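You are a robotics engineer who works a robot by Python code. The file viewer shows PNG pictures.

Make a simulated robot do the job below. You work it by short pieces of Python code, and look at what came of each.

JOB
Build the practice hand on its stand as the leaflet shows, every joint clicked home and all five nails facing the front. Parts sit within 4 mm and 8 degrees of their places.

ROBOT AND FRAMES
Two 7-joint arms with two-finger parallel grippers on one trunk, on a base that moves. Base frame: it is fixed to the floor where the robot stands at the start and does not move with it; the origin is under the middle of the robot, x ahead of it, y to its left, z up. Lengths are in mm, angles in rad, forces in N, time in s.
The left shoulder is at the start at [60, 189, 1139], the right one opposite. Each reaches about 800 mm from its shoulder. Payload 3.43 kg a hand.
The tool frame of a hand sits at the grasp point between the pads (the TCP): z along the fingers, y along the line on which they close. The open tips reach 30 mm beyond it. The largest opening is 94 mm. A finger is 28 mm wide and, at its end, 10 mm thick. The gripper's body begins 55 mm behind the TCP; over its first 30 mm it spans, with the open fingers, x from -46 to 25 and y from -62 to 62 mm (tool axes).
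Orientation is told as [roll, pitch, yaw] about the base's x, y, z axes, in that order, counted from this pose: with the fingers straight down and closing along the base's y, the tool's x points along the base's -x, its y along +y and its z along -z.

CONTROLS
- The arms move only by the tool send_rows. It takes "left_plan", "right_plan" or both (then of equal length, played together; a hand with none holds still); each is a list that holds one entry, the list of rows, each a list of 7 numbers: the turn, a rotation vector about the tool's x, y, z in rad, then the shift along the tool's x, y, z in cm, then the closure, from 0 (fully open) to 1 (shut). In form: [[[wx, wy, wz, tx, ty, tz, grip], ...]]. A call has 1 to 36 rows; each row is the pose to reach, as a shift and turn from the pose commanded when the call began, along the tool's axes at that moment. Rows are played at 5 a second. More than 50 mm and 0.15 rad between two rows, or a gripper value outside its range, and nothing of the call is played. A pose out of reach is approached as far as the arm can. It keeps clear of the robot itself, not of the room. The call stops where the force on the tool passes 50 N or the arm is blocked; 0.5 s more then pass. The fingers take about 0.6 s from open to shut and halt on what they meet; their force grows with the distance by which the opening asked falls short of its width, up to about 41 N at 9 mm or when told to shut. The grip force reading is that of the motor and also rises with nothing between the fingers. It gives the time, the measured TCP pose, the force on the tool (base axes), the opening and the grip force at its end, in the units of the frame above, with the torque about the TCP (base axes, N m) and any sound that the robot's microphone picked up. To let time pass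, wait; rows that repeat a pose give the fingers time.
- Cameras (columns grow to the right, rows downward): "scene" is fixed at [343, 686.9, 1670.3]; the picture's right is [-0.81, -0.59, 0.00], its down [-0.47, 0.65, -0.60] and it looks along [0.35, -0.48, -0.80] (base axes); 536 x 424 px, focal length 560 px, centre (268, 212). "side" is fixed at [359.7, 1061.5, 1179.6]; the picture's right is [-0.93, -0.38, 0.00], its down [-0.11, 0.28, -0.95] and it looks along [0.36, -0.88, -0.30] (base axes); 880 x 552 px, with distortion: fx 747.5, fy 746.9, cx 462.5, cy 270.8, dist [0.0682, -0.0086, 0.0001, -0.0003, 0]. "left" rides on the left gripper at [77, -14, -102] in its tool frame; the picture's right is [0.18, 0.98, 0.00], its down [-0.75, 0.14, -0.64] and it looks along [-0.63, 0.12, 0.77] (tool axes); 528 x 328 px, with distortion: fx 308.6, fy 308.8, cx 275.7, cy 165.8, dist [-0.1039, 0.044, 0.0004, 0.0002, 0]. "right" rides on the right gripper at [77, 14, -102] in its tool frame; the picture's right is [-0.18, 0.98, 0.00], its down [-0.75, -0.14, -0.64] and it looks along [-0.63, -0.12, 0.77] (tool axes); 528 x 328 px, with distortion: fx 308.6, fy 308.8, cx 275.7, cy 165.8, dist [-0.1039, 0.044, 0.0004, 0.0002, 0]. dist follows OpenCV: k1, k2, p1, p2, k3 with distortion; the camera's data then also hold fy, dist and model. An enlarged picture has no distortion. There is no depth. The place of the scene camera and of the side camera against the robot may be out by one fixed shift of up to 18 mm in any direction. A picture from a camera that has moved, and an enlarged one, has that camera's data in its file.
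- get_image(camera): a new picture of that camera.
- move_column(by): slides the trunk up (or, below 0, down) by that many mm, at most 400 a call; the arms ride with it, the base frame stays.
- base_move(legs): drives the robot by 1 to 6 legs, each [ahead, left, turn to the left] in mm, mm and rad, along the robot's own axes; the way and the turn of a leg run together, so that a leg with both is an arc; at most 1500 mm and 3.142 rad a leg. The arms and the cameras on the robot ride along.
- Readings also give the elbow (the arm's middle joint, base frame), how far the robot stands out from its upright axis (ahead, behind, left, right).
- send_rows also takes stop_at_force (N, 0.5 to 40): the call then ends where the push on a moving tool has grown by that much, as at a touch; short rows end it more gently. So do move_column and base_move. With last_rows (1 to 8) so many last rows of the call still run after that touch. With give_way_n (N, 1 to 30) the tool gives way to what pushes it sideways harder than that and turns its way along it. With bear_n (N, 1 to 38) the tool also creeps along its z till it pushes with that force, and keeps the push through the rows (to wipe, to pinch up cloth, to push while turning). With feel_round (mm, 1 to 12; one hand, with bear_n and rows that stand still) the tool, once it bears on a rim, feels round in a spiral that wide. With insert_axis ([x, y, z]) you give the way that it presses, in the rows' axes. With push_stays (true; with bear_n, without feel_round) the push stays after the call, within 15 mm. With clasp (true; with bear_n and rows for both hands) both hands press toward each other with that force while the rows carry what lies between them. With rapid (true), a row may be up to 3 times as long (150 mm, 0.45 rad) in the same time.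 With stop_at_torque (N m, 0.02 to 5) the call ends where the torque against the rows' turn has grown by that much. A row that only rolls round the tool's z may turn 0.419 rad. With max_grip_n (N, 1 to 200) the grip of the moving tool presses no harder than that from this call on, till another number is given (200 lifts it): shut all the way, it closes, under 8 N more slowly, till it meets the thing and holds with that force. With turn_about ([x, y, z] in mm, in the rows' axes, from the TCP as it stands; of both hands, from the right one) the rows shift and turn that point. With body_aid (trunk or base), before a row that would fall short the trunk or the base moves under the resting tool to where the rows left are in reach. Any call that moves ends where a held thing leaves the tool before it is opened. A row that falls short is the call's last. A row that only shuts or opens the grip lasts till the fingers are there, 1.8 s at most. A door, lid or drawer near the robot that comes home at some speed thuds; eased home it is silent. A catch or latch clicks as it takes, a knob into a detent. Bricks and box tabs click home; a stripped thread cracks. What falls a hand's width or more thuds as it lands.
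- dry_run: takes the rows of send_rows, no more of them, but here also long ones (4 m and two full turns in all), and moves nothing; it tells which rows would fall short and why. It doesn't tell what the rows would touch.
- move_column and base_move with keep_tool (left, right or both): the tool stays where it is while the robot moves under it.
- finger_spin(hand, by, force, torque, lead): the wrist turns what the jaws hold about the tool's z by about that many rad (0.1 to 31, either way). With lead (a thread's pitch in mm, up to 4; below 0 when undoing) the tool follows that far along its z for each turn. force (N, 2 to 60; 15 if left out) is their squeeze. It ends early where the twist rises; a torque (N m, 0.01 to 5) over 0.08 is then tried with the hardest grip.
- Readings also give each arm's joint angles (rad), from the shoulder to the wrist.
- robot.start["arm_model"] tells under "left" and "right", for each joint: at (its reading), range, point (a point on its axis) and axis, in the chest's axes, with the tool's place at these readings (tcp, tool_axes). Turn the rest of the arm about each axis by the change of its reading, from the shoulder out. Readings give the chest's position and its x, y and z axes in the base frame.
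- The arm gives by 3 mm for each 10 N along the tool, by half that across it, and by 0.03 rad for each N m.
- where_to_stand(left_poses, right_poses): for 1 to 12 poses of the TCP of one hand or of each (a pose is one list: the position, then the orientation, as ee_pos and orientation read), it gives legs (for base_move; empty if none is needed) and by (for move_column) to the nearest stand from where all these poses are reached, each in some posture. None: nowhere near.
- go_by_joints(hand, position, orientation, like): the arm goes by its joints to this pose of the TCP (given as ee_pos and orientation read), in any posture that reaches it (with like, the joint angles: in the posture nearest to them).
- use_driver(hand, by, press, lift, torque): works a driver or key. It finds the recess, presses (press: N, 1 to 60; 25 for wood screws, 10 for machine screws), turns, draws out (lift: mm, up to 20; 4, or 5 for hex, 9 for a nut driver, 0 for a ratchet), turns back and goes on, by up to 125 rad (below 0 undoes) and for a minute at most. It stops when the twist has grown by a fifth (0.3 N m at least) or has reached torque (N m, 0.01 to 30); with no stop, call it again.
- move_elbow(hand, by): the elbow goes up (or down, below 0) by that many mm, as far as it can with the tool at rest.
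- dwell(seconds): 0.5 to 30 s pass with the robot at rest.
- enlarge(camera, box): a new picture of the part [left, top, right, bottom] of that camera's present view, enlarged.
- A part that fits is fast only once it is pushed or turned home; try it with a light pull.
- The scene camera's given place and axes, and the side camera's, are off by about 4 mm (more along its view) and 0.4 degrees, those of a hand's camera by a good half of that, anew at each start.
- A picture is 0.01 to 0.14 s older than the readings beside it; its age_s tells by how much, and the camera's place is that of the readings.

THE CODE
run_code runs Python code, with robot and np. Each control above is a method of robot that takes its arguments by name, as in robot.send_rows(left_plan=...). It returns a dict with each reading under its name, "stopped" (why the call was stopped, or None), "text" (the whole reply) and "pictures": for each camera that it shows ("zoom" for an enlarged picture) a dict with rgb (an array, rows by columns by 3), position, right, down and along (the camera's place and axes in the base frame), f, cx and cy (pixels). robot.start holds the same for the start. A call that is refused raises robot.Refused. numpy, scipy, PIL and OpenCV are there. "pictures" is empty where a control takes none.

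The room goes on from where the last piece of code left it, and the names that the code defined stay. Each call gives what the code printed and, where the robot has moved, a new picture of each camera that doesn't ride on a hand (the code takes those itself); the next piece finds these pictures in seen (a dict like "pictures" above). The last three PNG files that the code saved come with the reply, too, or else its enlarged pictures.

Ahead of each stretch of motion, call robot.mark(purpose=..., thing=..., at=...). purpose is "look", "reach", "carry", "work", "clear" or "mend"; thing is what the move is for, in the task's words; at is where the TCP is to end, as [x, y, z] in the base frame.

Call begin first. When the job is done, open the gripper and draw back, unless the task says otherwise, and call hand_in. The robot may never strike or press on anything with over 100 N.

Request:
begin()

```text
The code runs in /workdir/runs/start0.
time: 0.0
left_ee_pos: [468.0, 250.9, 1077.4]
left_orientation: [0.0, 0.004, 0.0]
left_wrist_force: [0.1, 0.6, -0.1]
left_torque: [0.03, -0.01, -0.01]
left_gripper_width: 94.0
left_finger_force: 0.0
left_joint angles: [0.152, 0.464, -0.033, 1.749, 0.0, 0.96, -0.152]
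left_elbow: [226.1, 215.3, 1410.2]
right_ee_pos: [335.6, -97.7, 1090.1]
right_orientation: [0.0, 0.002, 0.0]
right_wrist_force: [-0.7, 0.1, -0.4]
right_torque: [-0.01, -0.01, -0.01]
right_gripper_width: 94.0
right_finger_force: 0.0
right_joint angles: [-0.316, 0.007, 0.168, 2.119, 0.0, 0.848, 0.316]
right_elbow: [119.2, -170.1, 1448.8]
trunk travel left (down, up): [-711.0, 279.0]
robot x, y, heading: [3.6, 1.3, -0.0]
stands out: [513.0, 230.0, 313.0, 271.0]
chest position: [0.7, 0.5, 1138.9]
chest axes: [[1.0, 0.0, -0.0013], [0.0, 1.0, -0.0004], [0.0013, 0.0004, 1.0]]
at 0 s; pictures: scene, side
```

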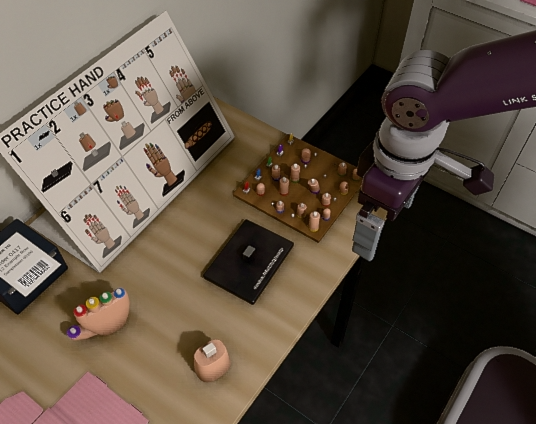

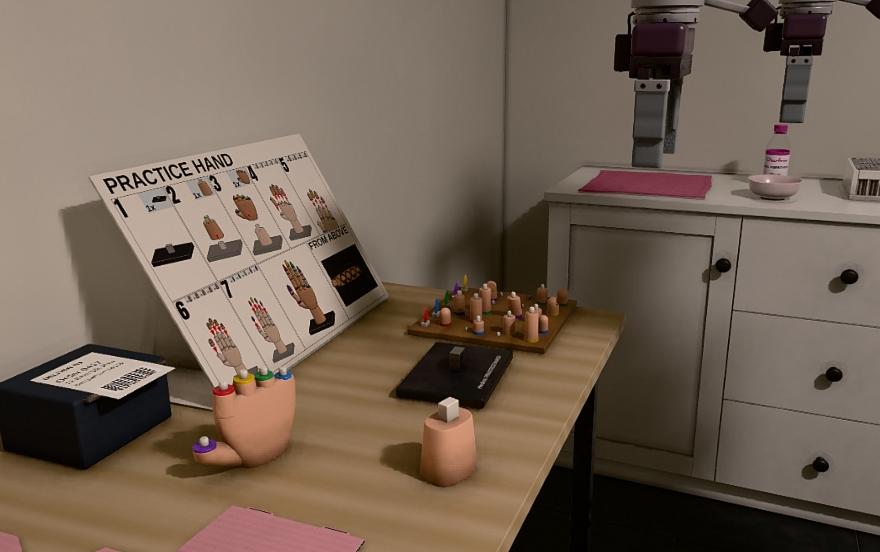

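```python
from PIL import Image
import cv2
print(robot.start.keys())
for k,v in robot.start['pictures'].items(): print(k,{a:(b if a!='rgb' else b.shape) for a,b in v.items()})
def sv(p,name,s=1):
    im=Image.fromarray(np.asarray(p['rgb']).astype(np.uint8))
    if s!=1: im=im.resize((int(im.width*s),int(im.height*s)),Image.LANCZOS)
    im.save(name)
def zoom(cam,box,name=None,s=1):
    r=robot.enlarge(camera=cam,box=list(box))
    p=r['pictures']['zoom']
    if name: sv(p,name,s)
    return p
z=zoom('scene',[0,0,240,280],'a.png'); print({a:(b if a!='rgb' else b.shape) for a,b in z.items()})
z=zoom('side',[80,125,400,385],'b.png')
z=zoom('side',[395,255,595,415],'c.png')
```

```text
dict_keys(['stopped', 'text', 'time', 'left_ee_pos', 'left_orientation', 'left_wrist_force', 'left_torque', 'left_gripper_width', 'left_finger_force', 'left_joint angles', 'left_elbow', 'right_ee_pos', 'right_orientation', 'right_wrist_force', 'right_torque', 'right_gripper_width', 'right_finger_force', 'right_joint angles', 'right_elbow', 'trunk travel left (down, up)', 'robot x, y, heading', 'stands out', 'chest position', 'chest axes', 'pictures', 'arm_model'])
scene {'position': array([ 343. ,  686.9, 1670.3]), 'right': array([-0.8091, -0.5876,  0.    ]), 'down': array([-0.472 ,  0.6499, -0.5956]), 'along': array([ 0.35  , -0.4819, -0.8033]), 'f': 559.8, 'cx': 268.0, 'cy': 212.0, 'age_s': 0.102, 'rgb': (424, 536, 3)}
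right {'position': array([ 259. ,  -84.9, 1191.2]), 'right': array([ 0.1857,  0.9826, -0.0015]), 'down': array([ 0.754 , -0.1416,  0.6414]), 'along': array([ 0.63  , -0.1203, -0.7672]), 'f': 308.6, 'cx': 275.7, 'cy': 165.8, 'fy': 308.8, 'dist': array([-0.1039,  0.044 ,  0.0004,  0.0002,  0.    ]), 'model': 'radial', 'age_s': 0.046, 'rgb': (328, 528, 3)}
left {'position': array([ 391. ,  235.2, 1179.9]), 'right': array([-1.831e-01,  9.831e-01,  6.000e-04]), 'down': array([0.7551, 0.1403, 0.6404]), 'along': array([ 0.6295,  0.1177, -0.768 ]), 'f': 308.6, 'cx': 275.7, 'cy': 165.8, 'fy': 308.8, 'dist': array([-0.1039,  0.044 ,  0.0004,  0.0002,  0.    ]), 'model': 'radial', 'age_s': 0.038, 'rgb': (328, 528, 3)}
side {'position': array([ 359.7, 1061.5, 1179.6]), 'right': array([-0.9261, -0.3773,  0.    ]), 'down': array([-0.1127,  0.2765, -0.9544]), 'along': array([ 0.3601, -0.8838, -0.2986]), 'f': 747.5, 'cx': 462.5, 'cy': 270.8, 'fy': 746.9, 'dist': array([ 0.0682, -0.0086,  0.0001, -0.0003,  0.    ]), 'model': 'radial', 'age_s': 0.1, 'rgb': (552, 880, 3)}
{'position': array([ 343. ,  686.9, 1670.3]), 'right': array([-0.8091, -0.5876,  0.    ]), 'down': array([-0.472 ,  0.6499, -0.5956]), 'along': array([ 0.35  , -0.4819, -0.8033]), 'f': 847.7, 'cx': 405.8, 'cy': 321.0, 'age_s': 0.102, 'rgb': (424, 536, 3)}
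at 0 s; pictures: a.png, b.png, c.png
```

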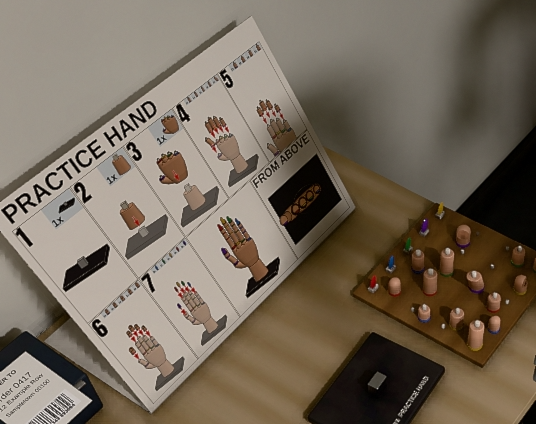

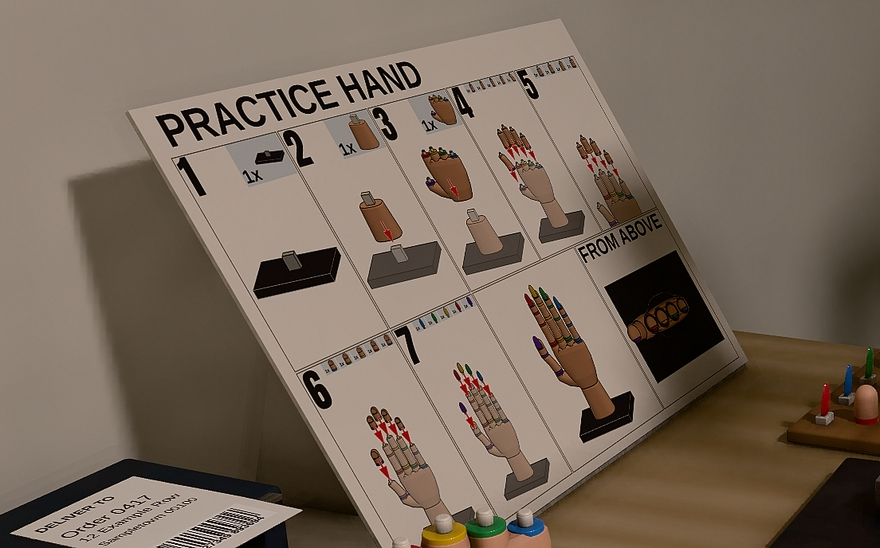

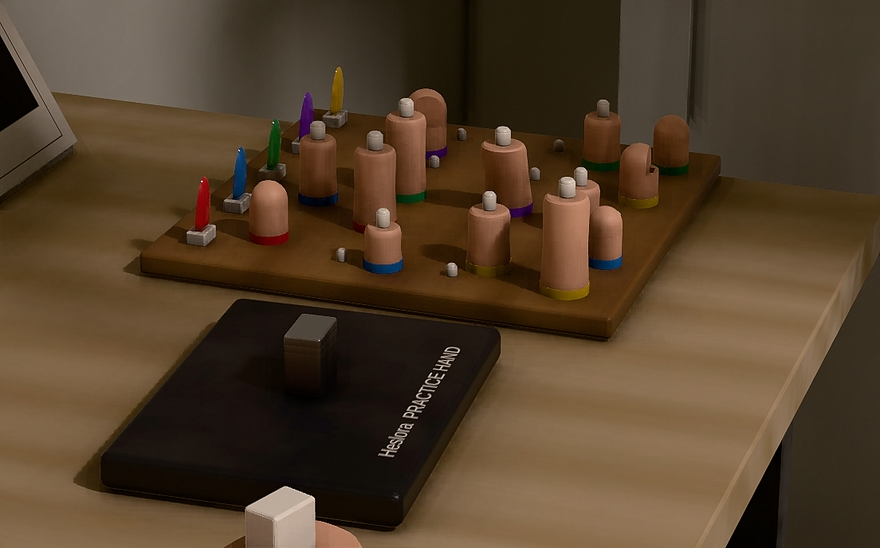

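```python
z=zoom('side',[100,140,250,235],'a.png',1.5)
z=zoom('side',[220,140,365,245],'b.png',1.5)
z=zoom('side',[165,250,315,370],'c.png',1.5)
```

```text
at 0 s; pictures: a.png, b.png, c.png
```

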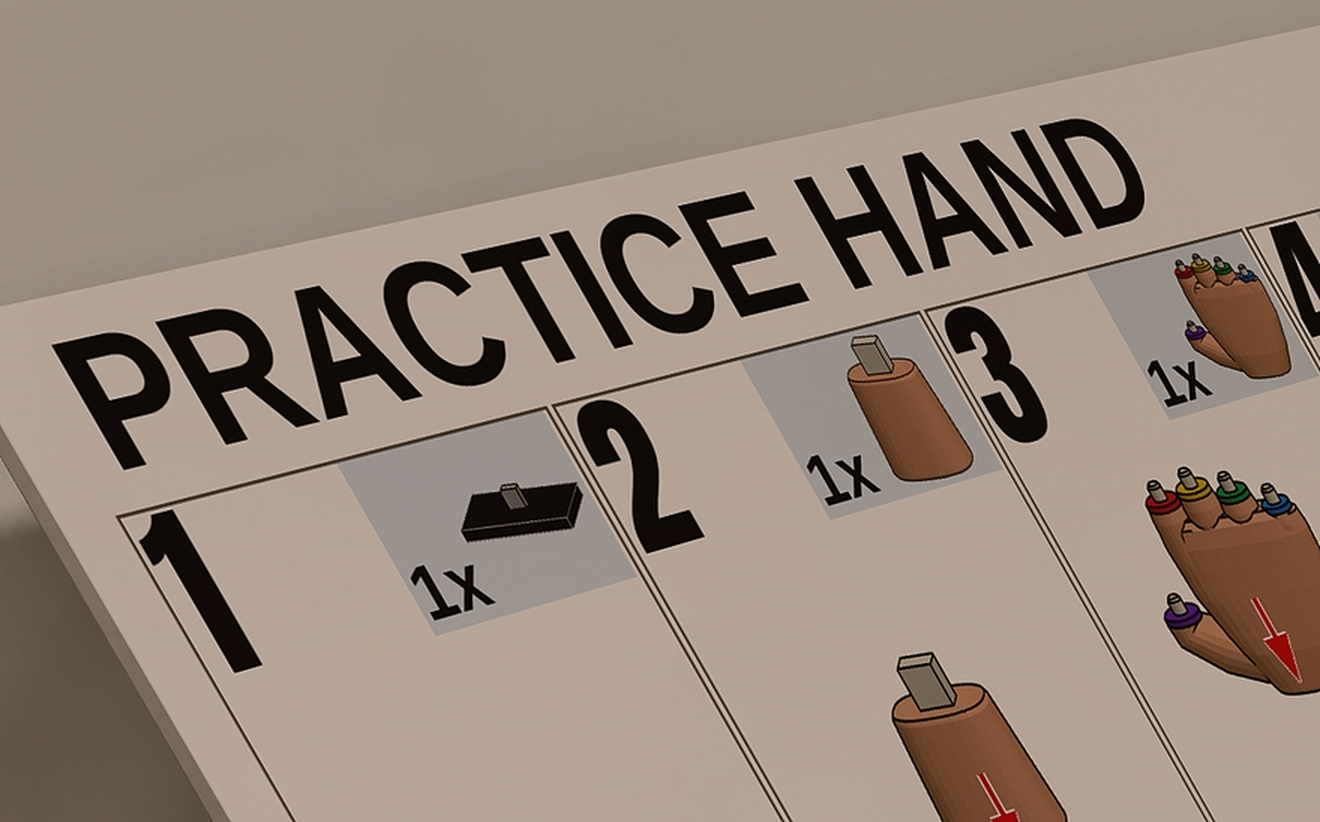

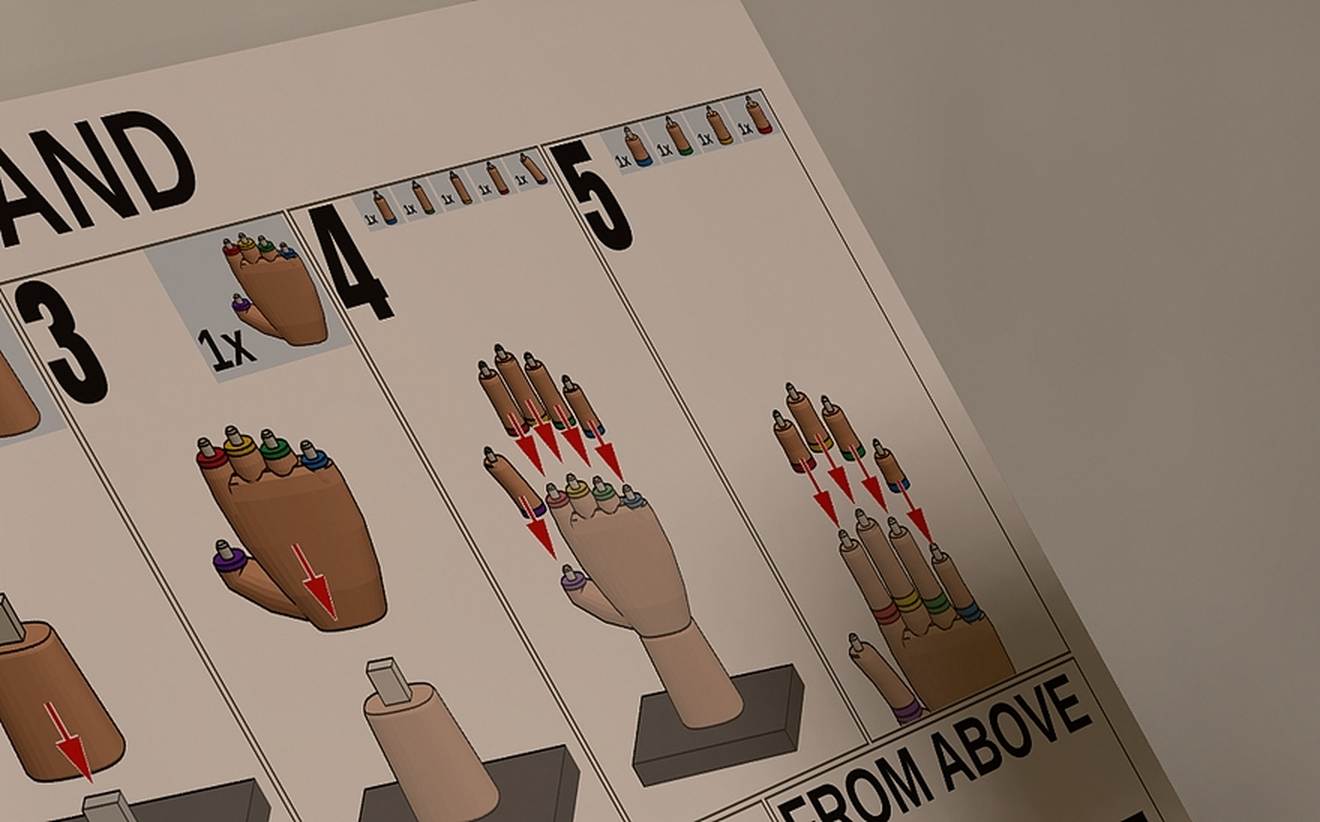

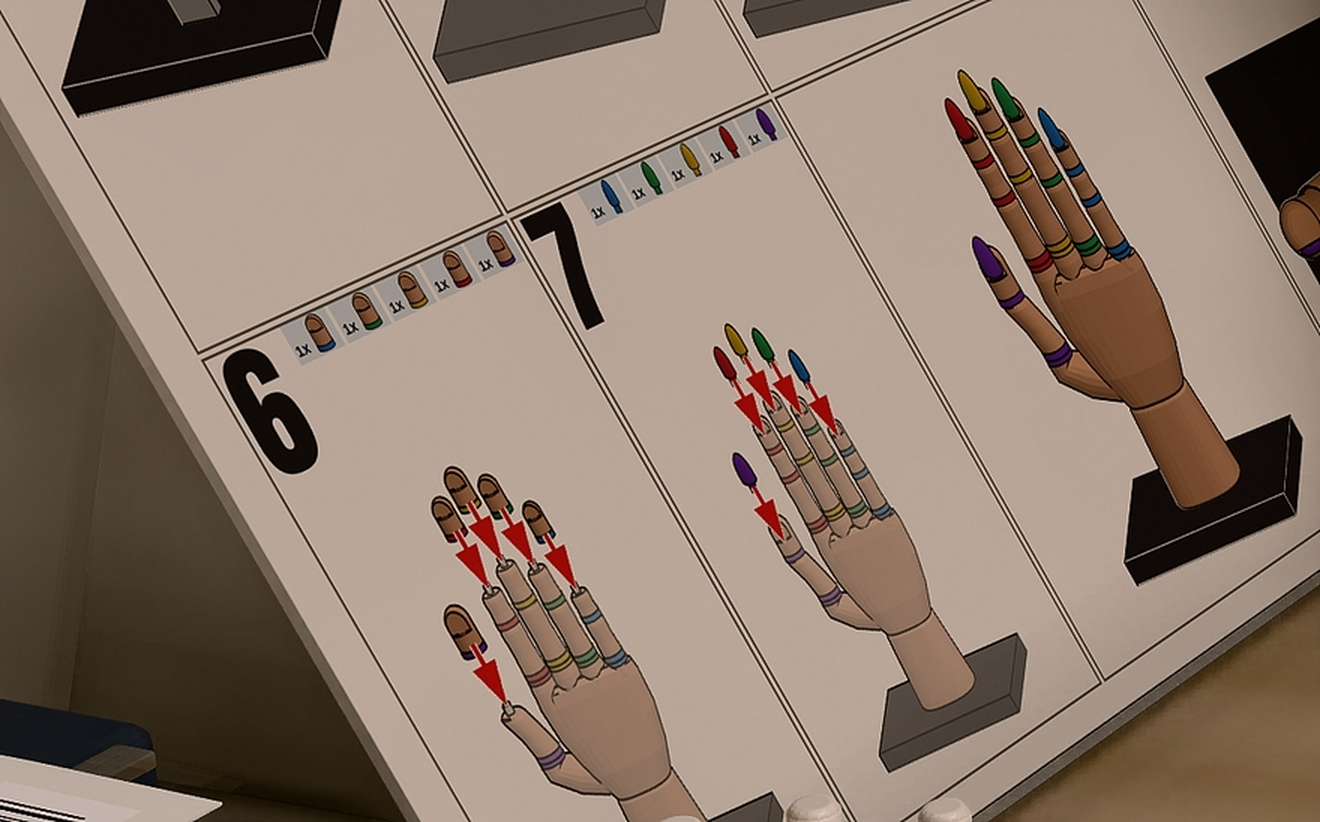

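```python
z=zoom('side',[260,235,400,335],'a.png',1.5)
sv(robot.start['pictures']['left'],'b.png',2)
sv(robot.start['pictures']['right'],'c.png',2)
```

```text
at 0 s; pictures: a.png, b.png, c.png
```

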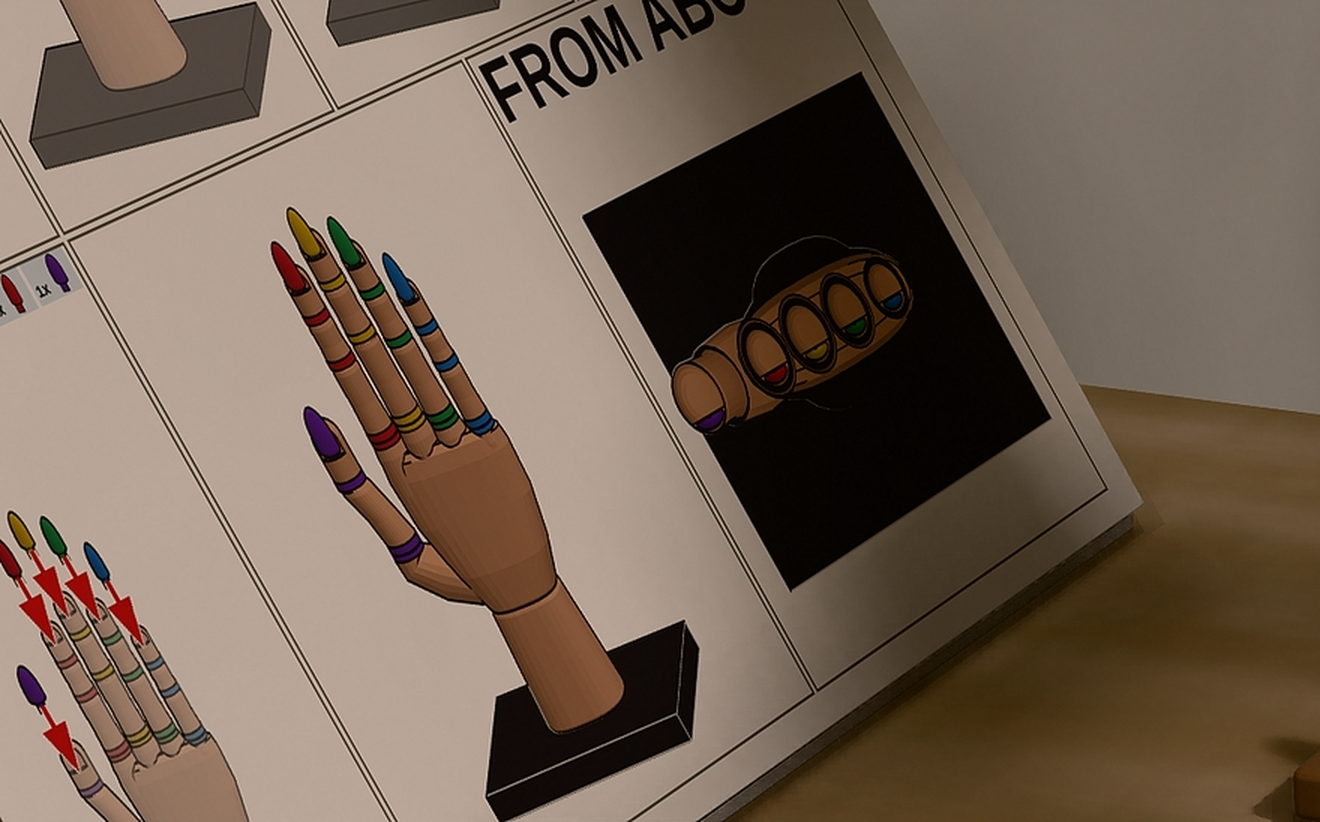

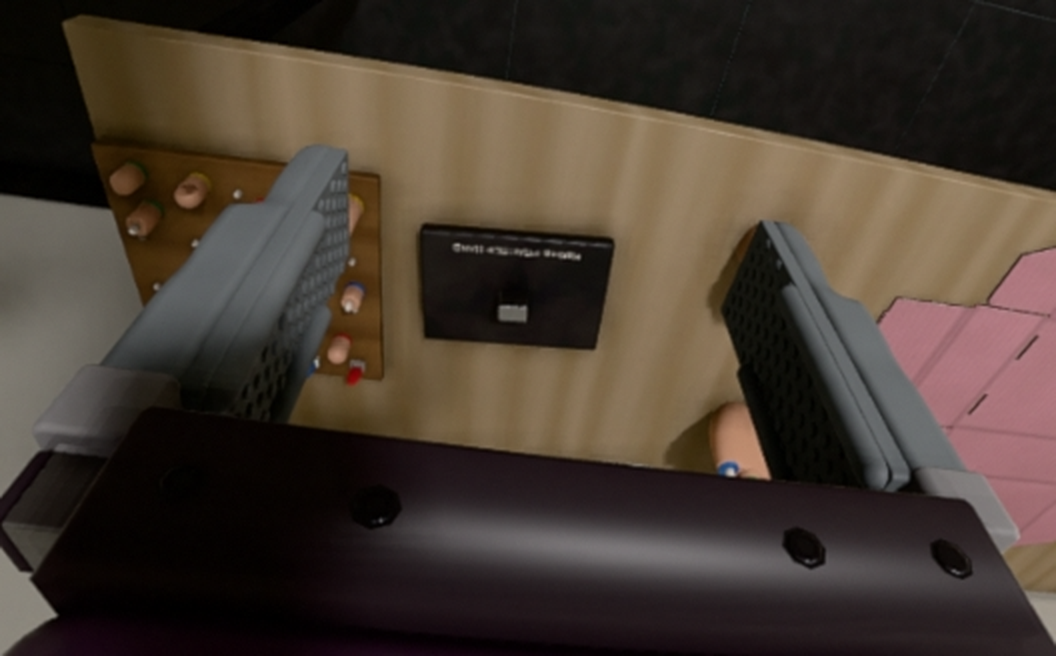

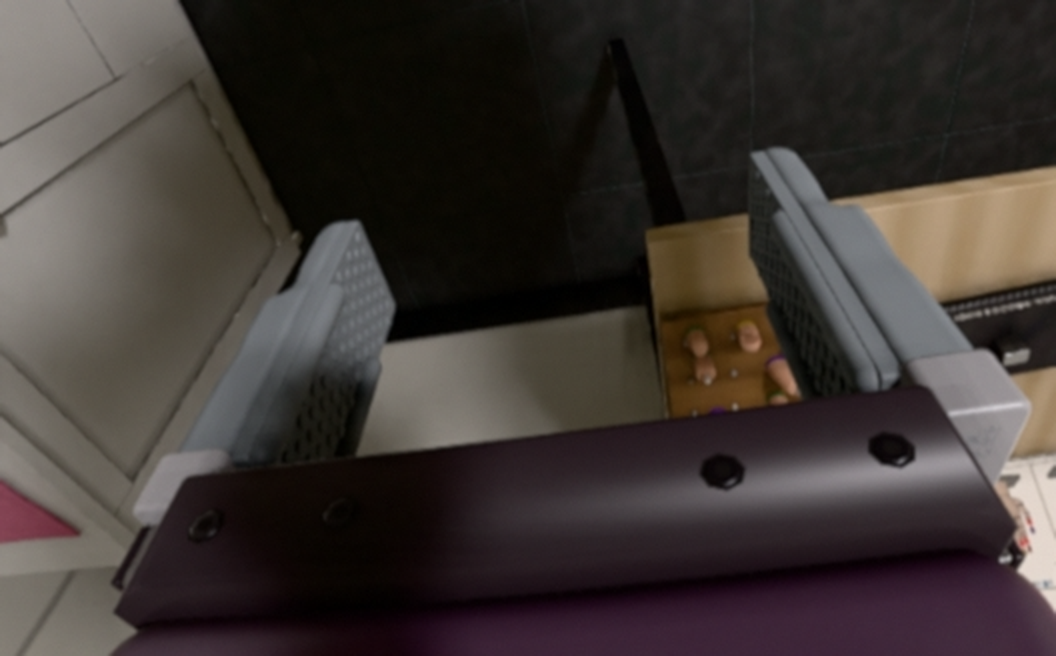

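```python
Z={}
Z['side_trayL']=zoom('side',[400,262,520,337],'a.png',1.6)
Z['side_trayR']=zoom('side',[475,270,595,345],'b.png',1.6)
Z['scene_tray']=zoom('scene',[228,128,372,242],'c.png',2.4)
for k in Z: print(k,Z[k]['f'],Z[k]['cx'],Z[k]['cy'])
```

```text
side_trayL 5464.7 457.9 64.2
side_trayR 5464.7 -89.3 5.9
scene_tray 2082.0 149.0 312.4
at 0 s; pictures: a.png, b.png, c.png
```

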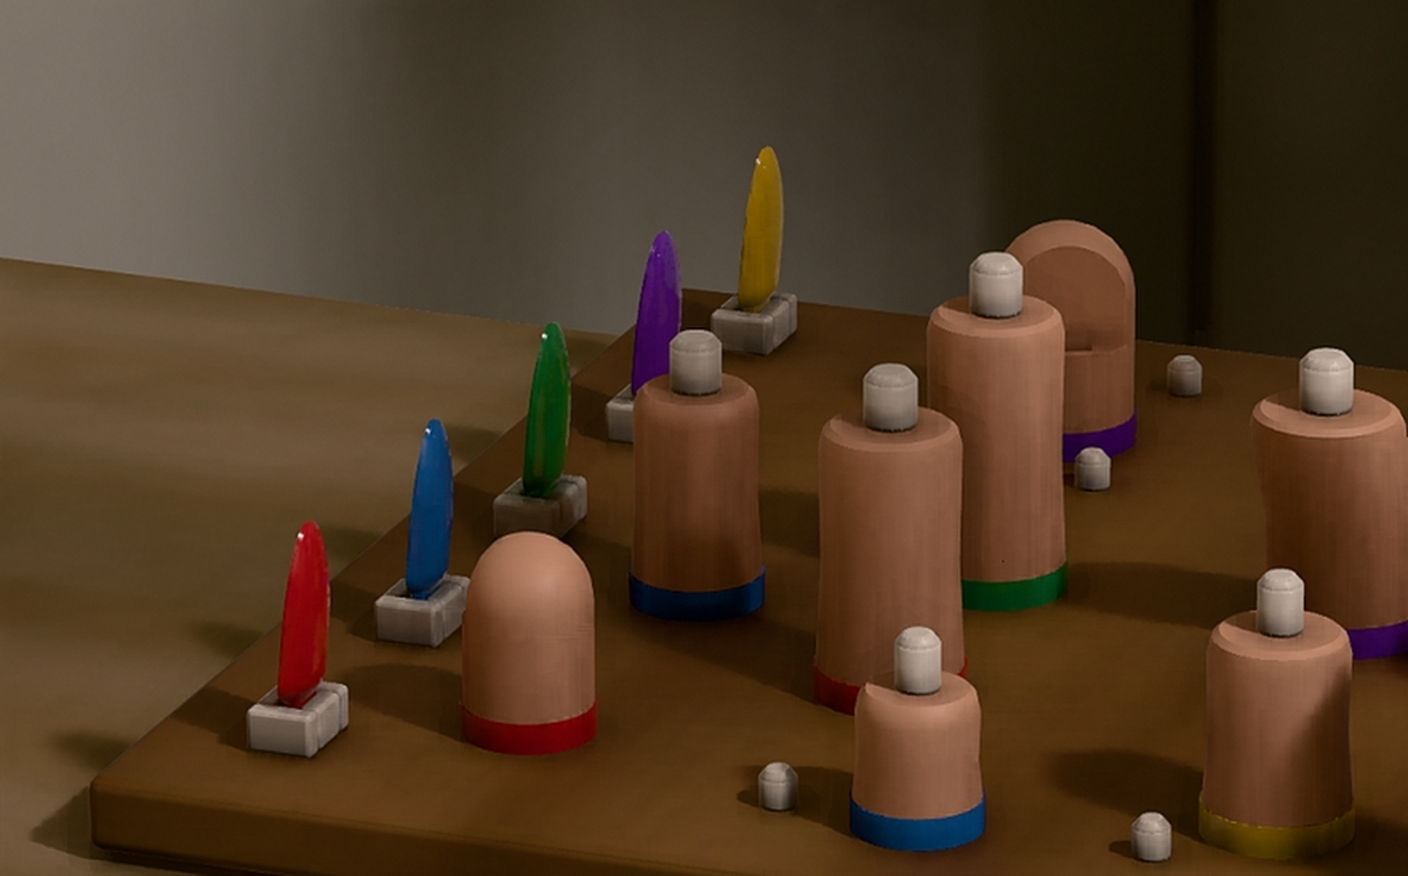

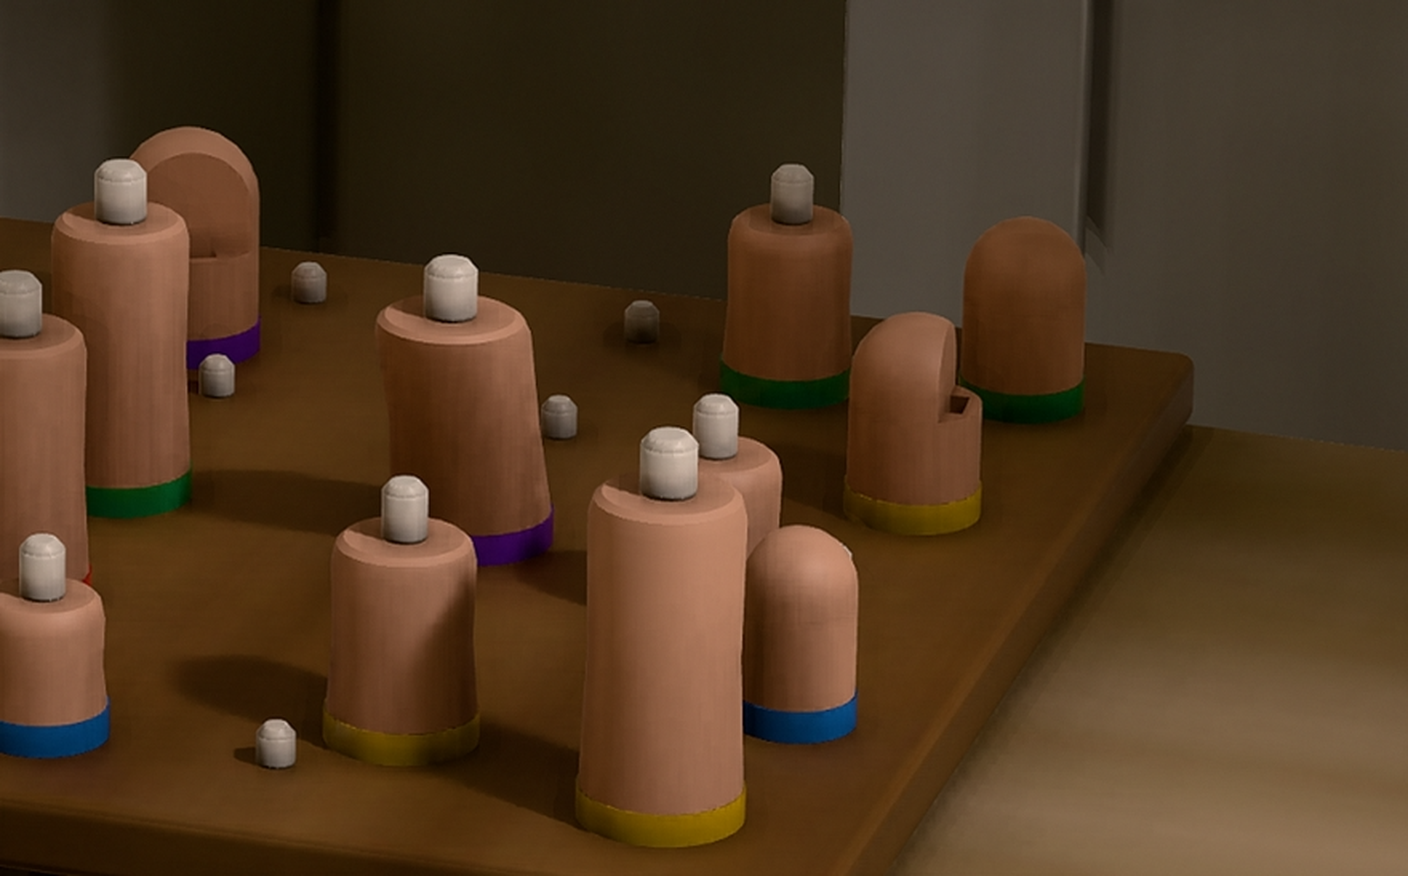

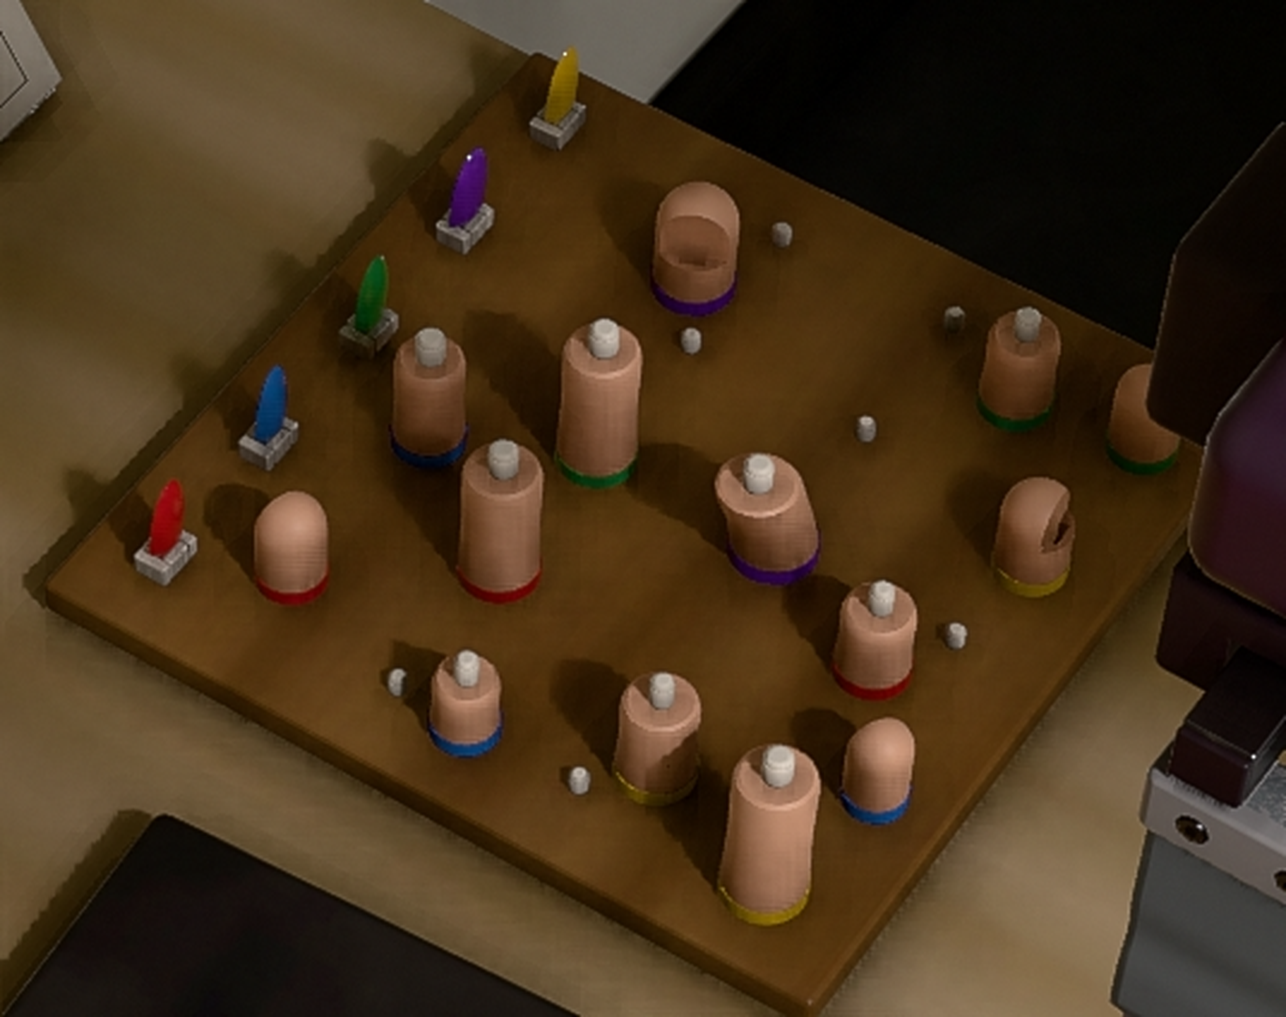

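```python
Z['side_palm']=zoom('side',[160,358,340,472],'a.png',1.5)
Z['side_wrist']=zoom('side',[370,385,535,490],'b.png',1.5)
Z['scene_pw']=zoom('scene',[60,270,240,400],'c.png',2.4)
for k in Z: print(k,Z[k]['f'],Z[k]['cx'],Z[k]['cy'])
```

```text
side_trayL 5464.7 457.9 64.2
side_trayR 5464.7 -89.3 5.9
scene_tray 2082.0 149.0 312.4
side_palm 3601.0 1452.9 -415.4
side_wrist 3936.6 492.1 -600.5
scene_pw 1666.9 619.4 -154.3
at 0 s; pictures: a.png, b.png, c.png
```

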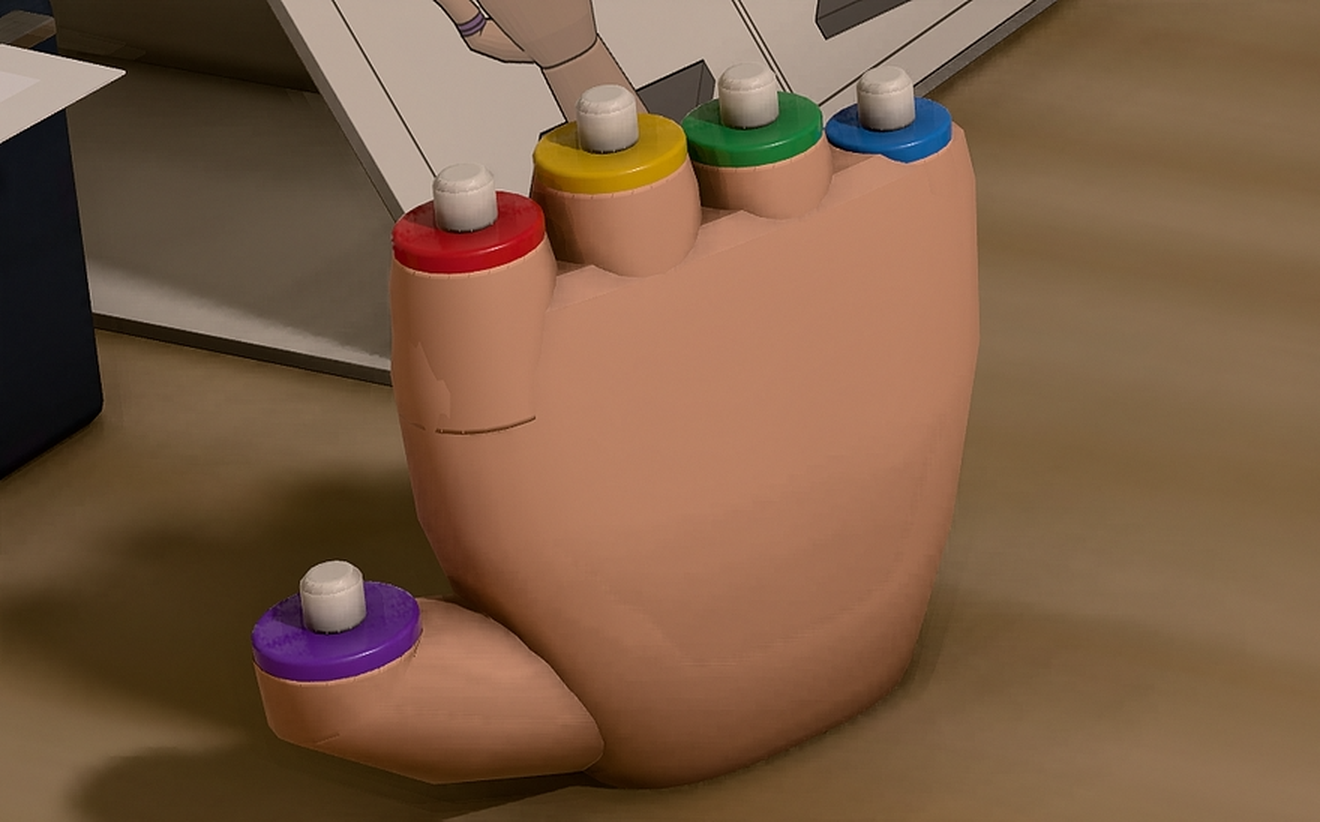

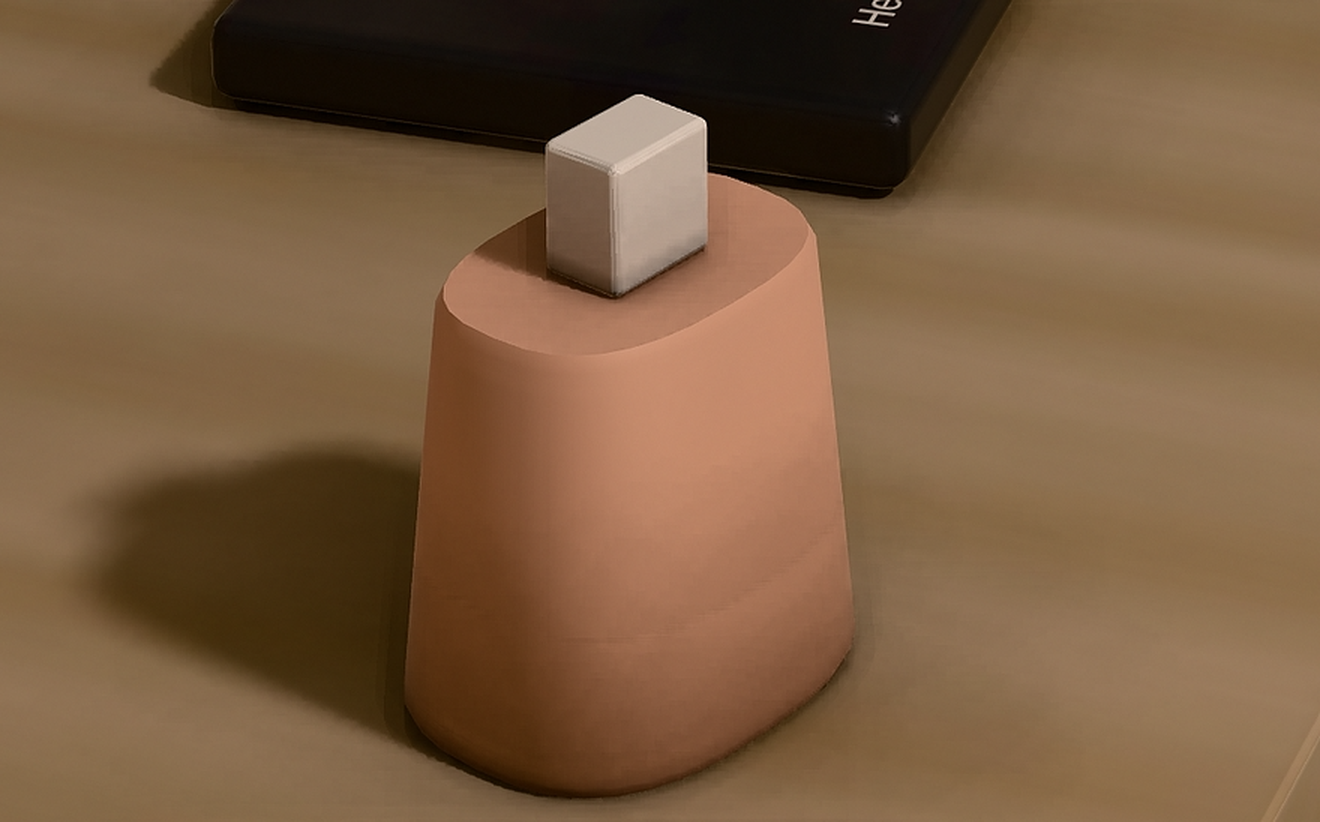

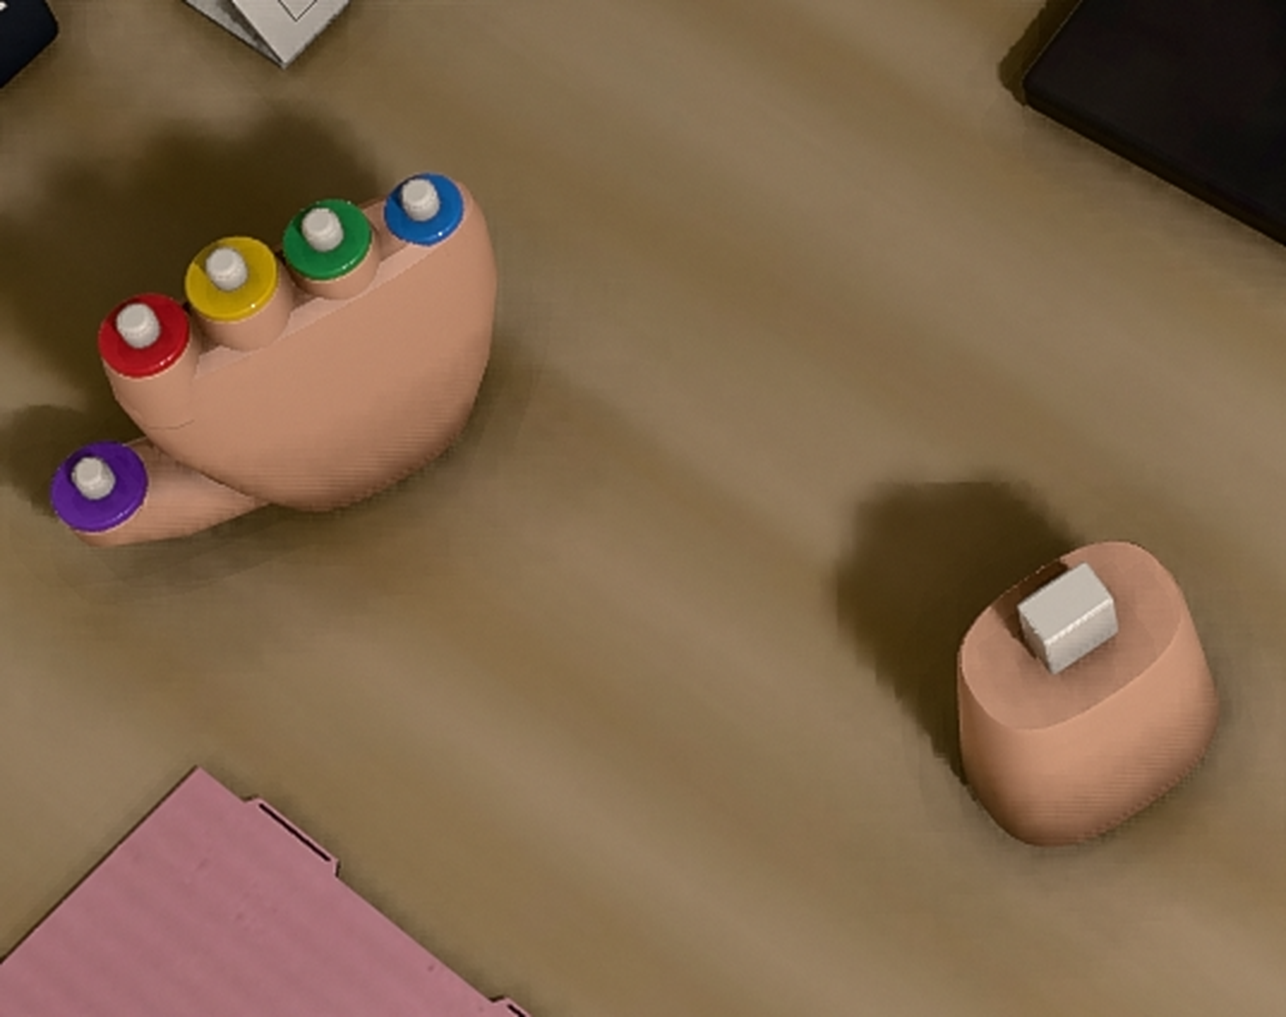

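```python
Z['L_stand']=zoom('left',[195,100,325,182],'a.png',2.5)
Z['L_tray']=zoom('left',[30,60,210,200],'b.png',2.5)
Z['R_tray']=zoom('right',[315,140,425,215],'c.png',2.5)
for k in ['L_stand','L_tray','R_tray']: print(k,{a:b for a,b in Z[k].items() if a!='rgb'})
print(robot.start['arm_model']['left'])
```

```text
L_stand {'position': array([ 391. ,  235.2, 1179.9]), 'right': array([-1.831e-01,  9.831e-01,  6.000e-04]), 'down': array([0.7551, 0.1403, 0.6404]), 'along': array([ 0.6295,  0.1177, -0.768 ]), 'f': 1223.4, 'cx': 327.4, 'cy': 263.7, 'age_s': 0.038}
L_tray {'position': array([ 391. ,  235.2, 1179.9]), 'right': array([-1.831e-01,  9.831e-01,  6.000e-04]), 'down': array([0.7551, 0.1403, 0.6404]), 'along': array([ 0.6295,  0.1177, -0.768 ]), 'f': 683.7, 'cx': 625.8, 'cy': 248.6, 'age_s': 0.038}
R_tray {'position': array([ 259. ,  -84.9, 1191.2]), 'right': array([ 0.1857,  0.9826, -0.0015]), 'down': array([ 0.754 , -0.1416,  0.6414]), 'along': array([ 0.63  , -0.1203, -0.7672]), 'f': 1319.4, 'cx': -147.6, 'cy': 113.0, 'age_s': 0.046}
{'at': [0.15149, 0.46478, -0.03246, 1.74952, 0.0, 0.95958, -0.15132], 'range': [[-2.25147, 2.25147], [-0.31416, 2.70526], [-0.45379, 1.65806], [0.03491, 2.56563], [-2.86234, 2.86234], [-2.00713, 0.95993], [-3.00197, 3.00197]], 'point': [[58.7, 188.4, -99.5], [58.6, 188.4, 0.5], [128.7, 199.1, 142.6], [225.4, 213.8, 272.3], [315.2, 227.5, 251.2], [464.3, 250.3, 145.9], [464.4, 250.3, 75.9]], 'axis': [[-0.0013, -0.0004, 1.0], [-0.1509, 0.9886, 0.0002], [-0.1509, 0.9886, 0.0002], [-0.1509, 0.9886, 0.0002], [-0.8105, -0.1238, 0.5725], [-0.1509, 0.9886, 0.0002], [-0.0017, -0.0004, 1.0]], 'slides': [False, False, False, False, False, False, False], 'tcp': [464.6, 250.4, -59.1], 'tool_axes': [[-1.0, 0.0, -0.0017], [0.0, 1.0, 0.0004], [0.0017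, 0.0004, -1.0]]}
at 0 s; pictures: a.png, b.png, c.png
```

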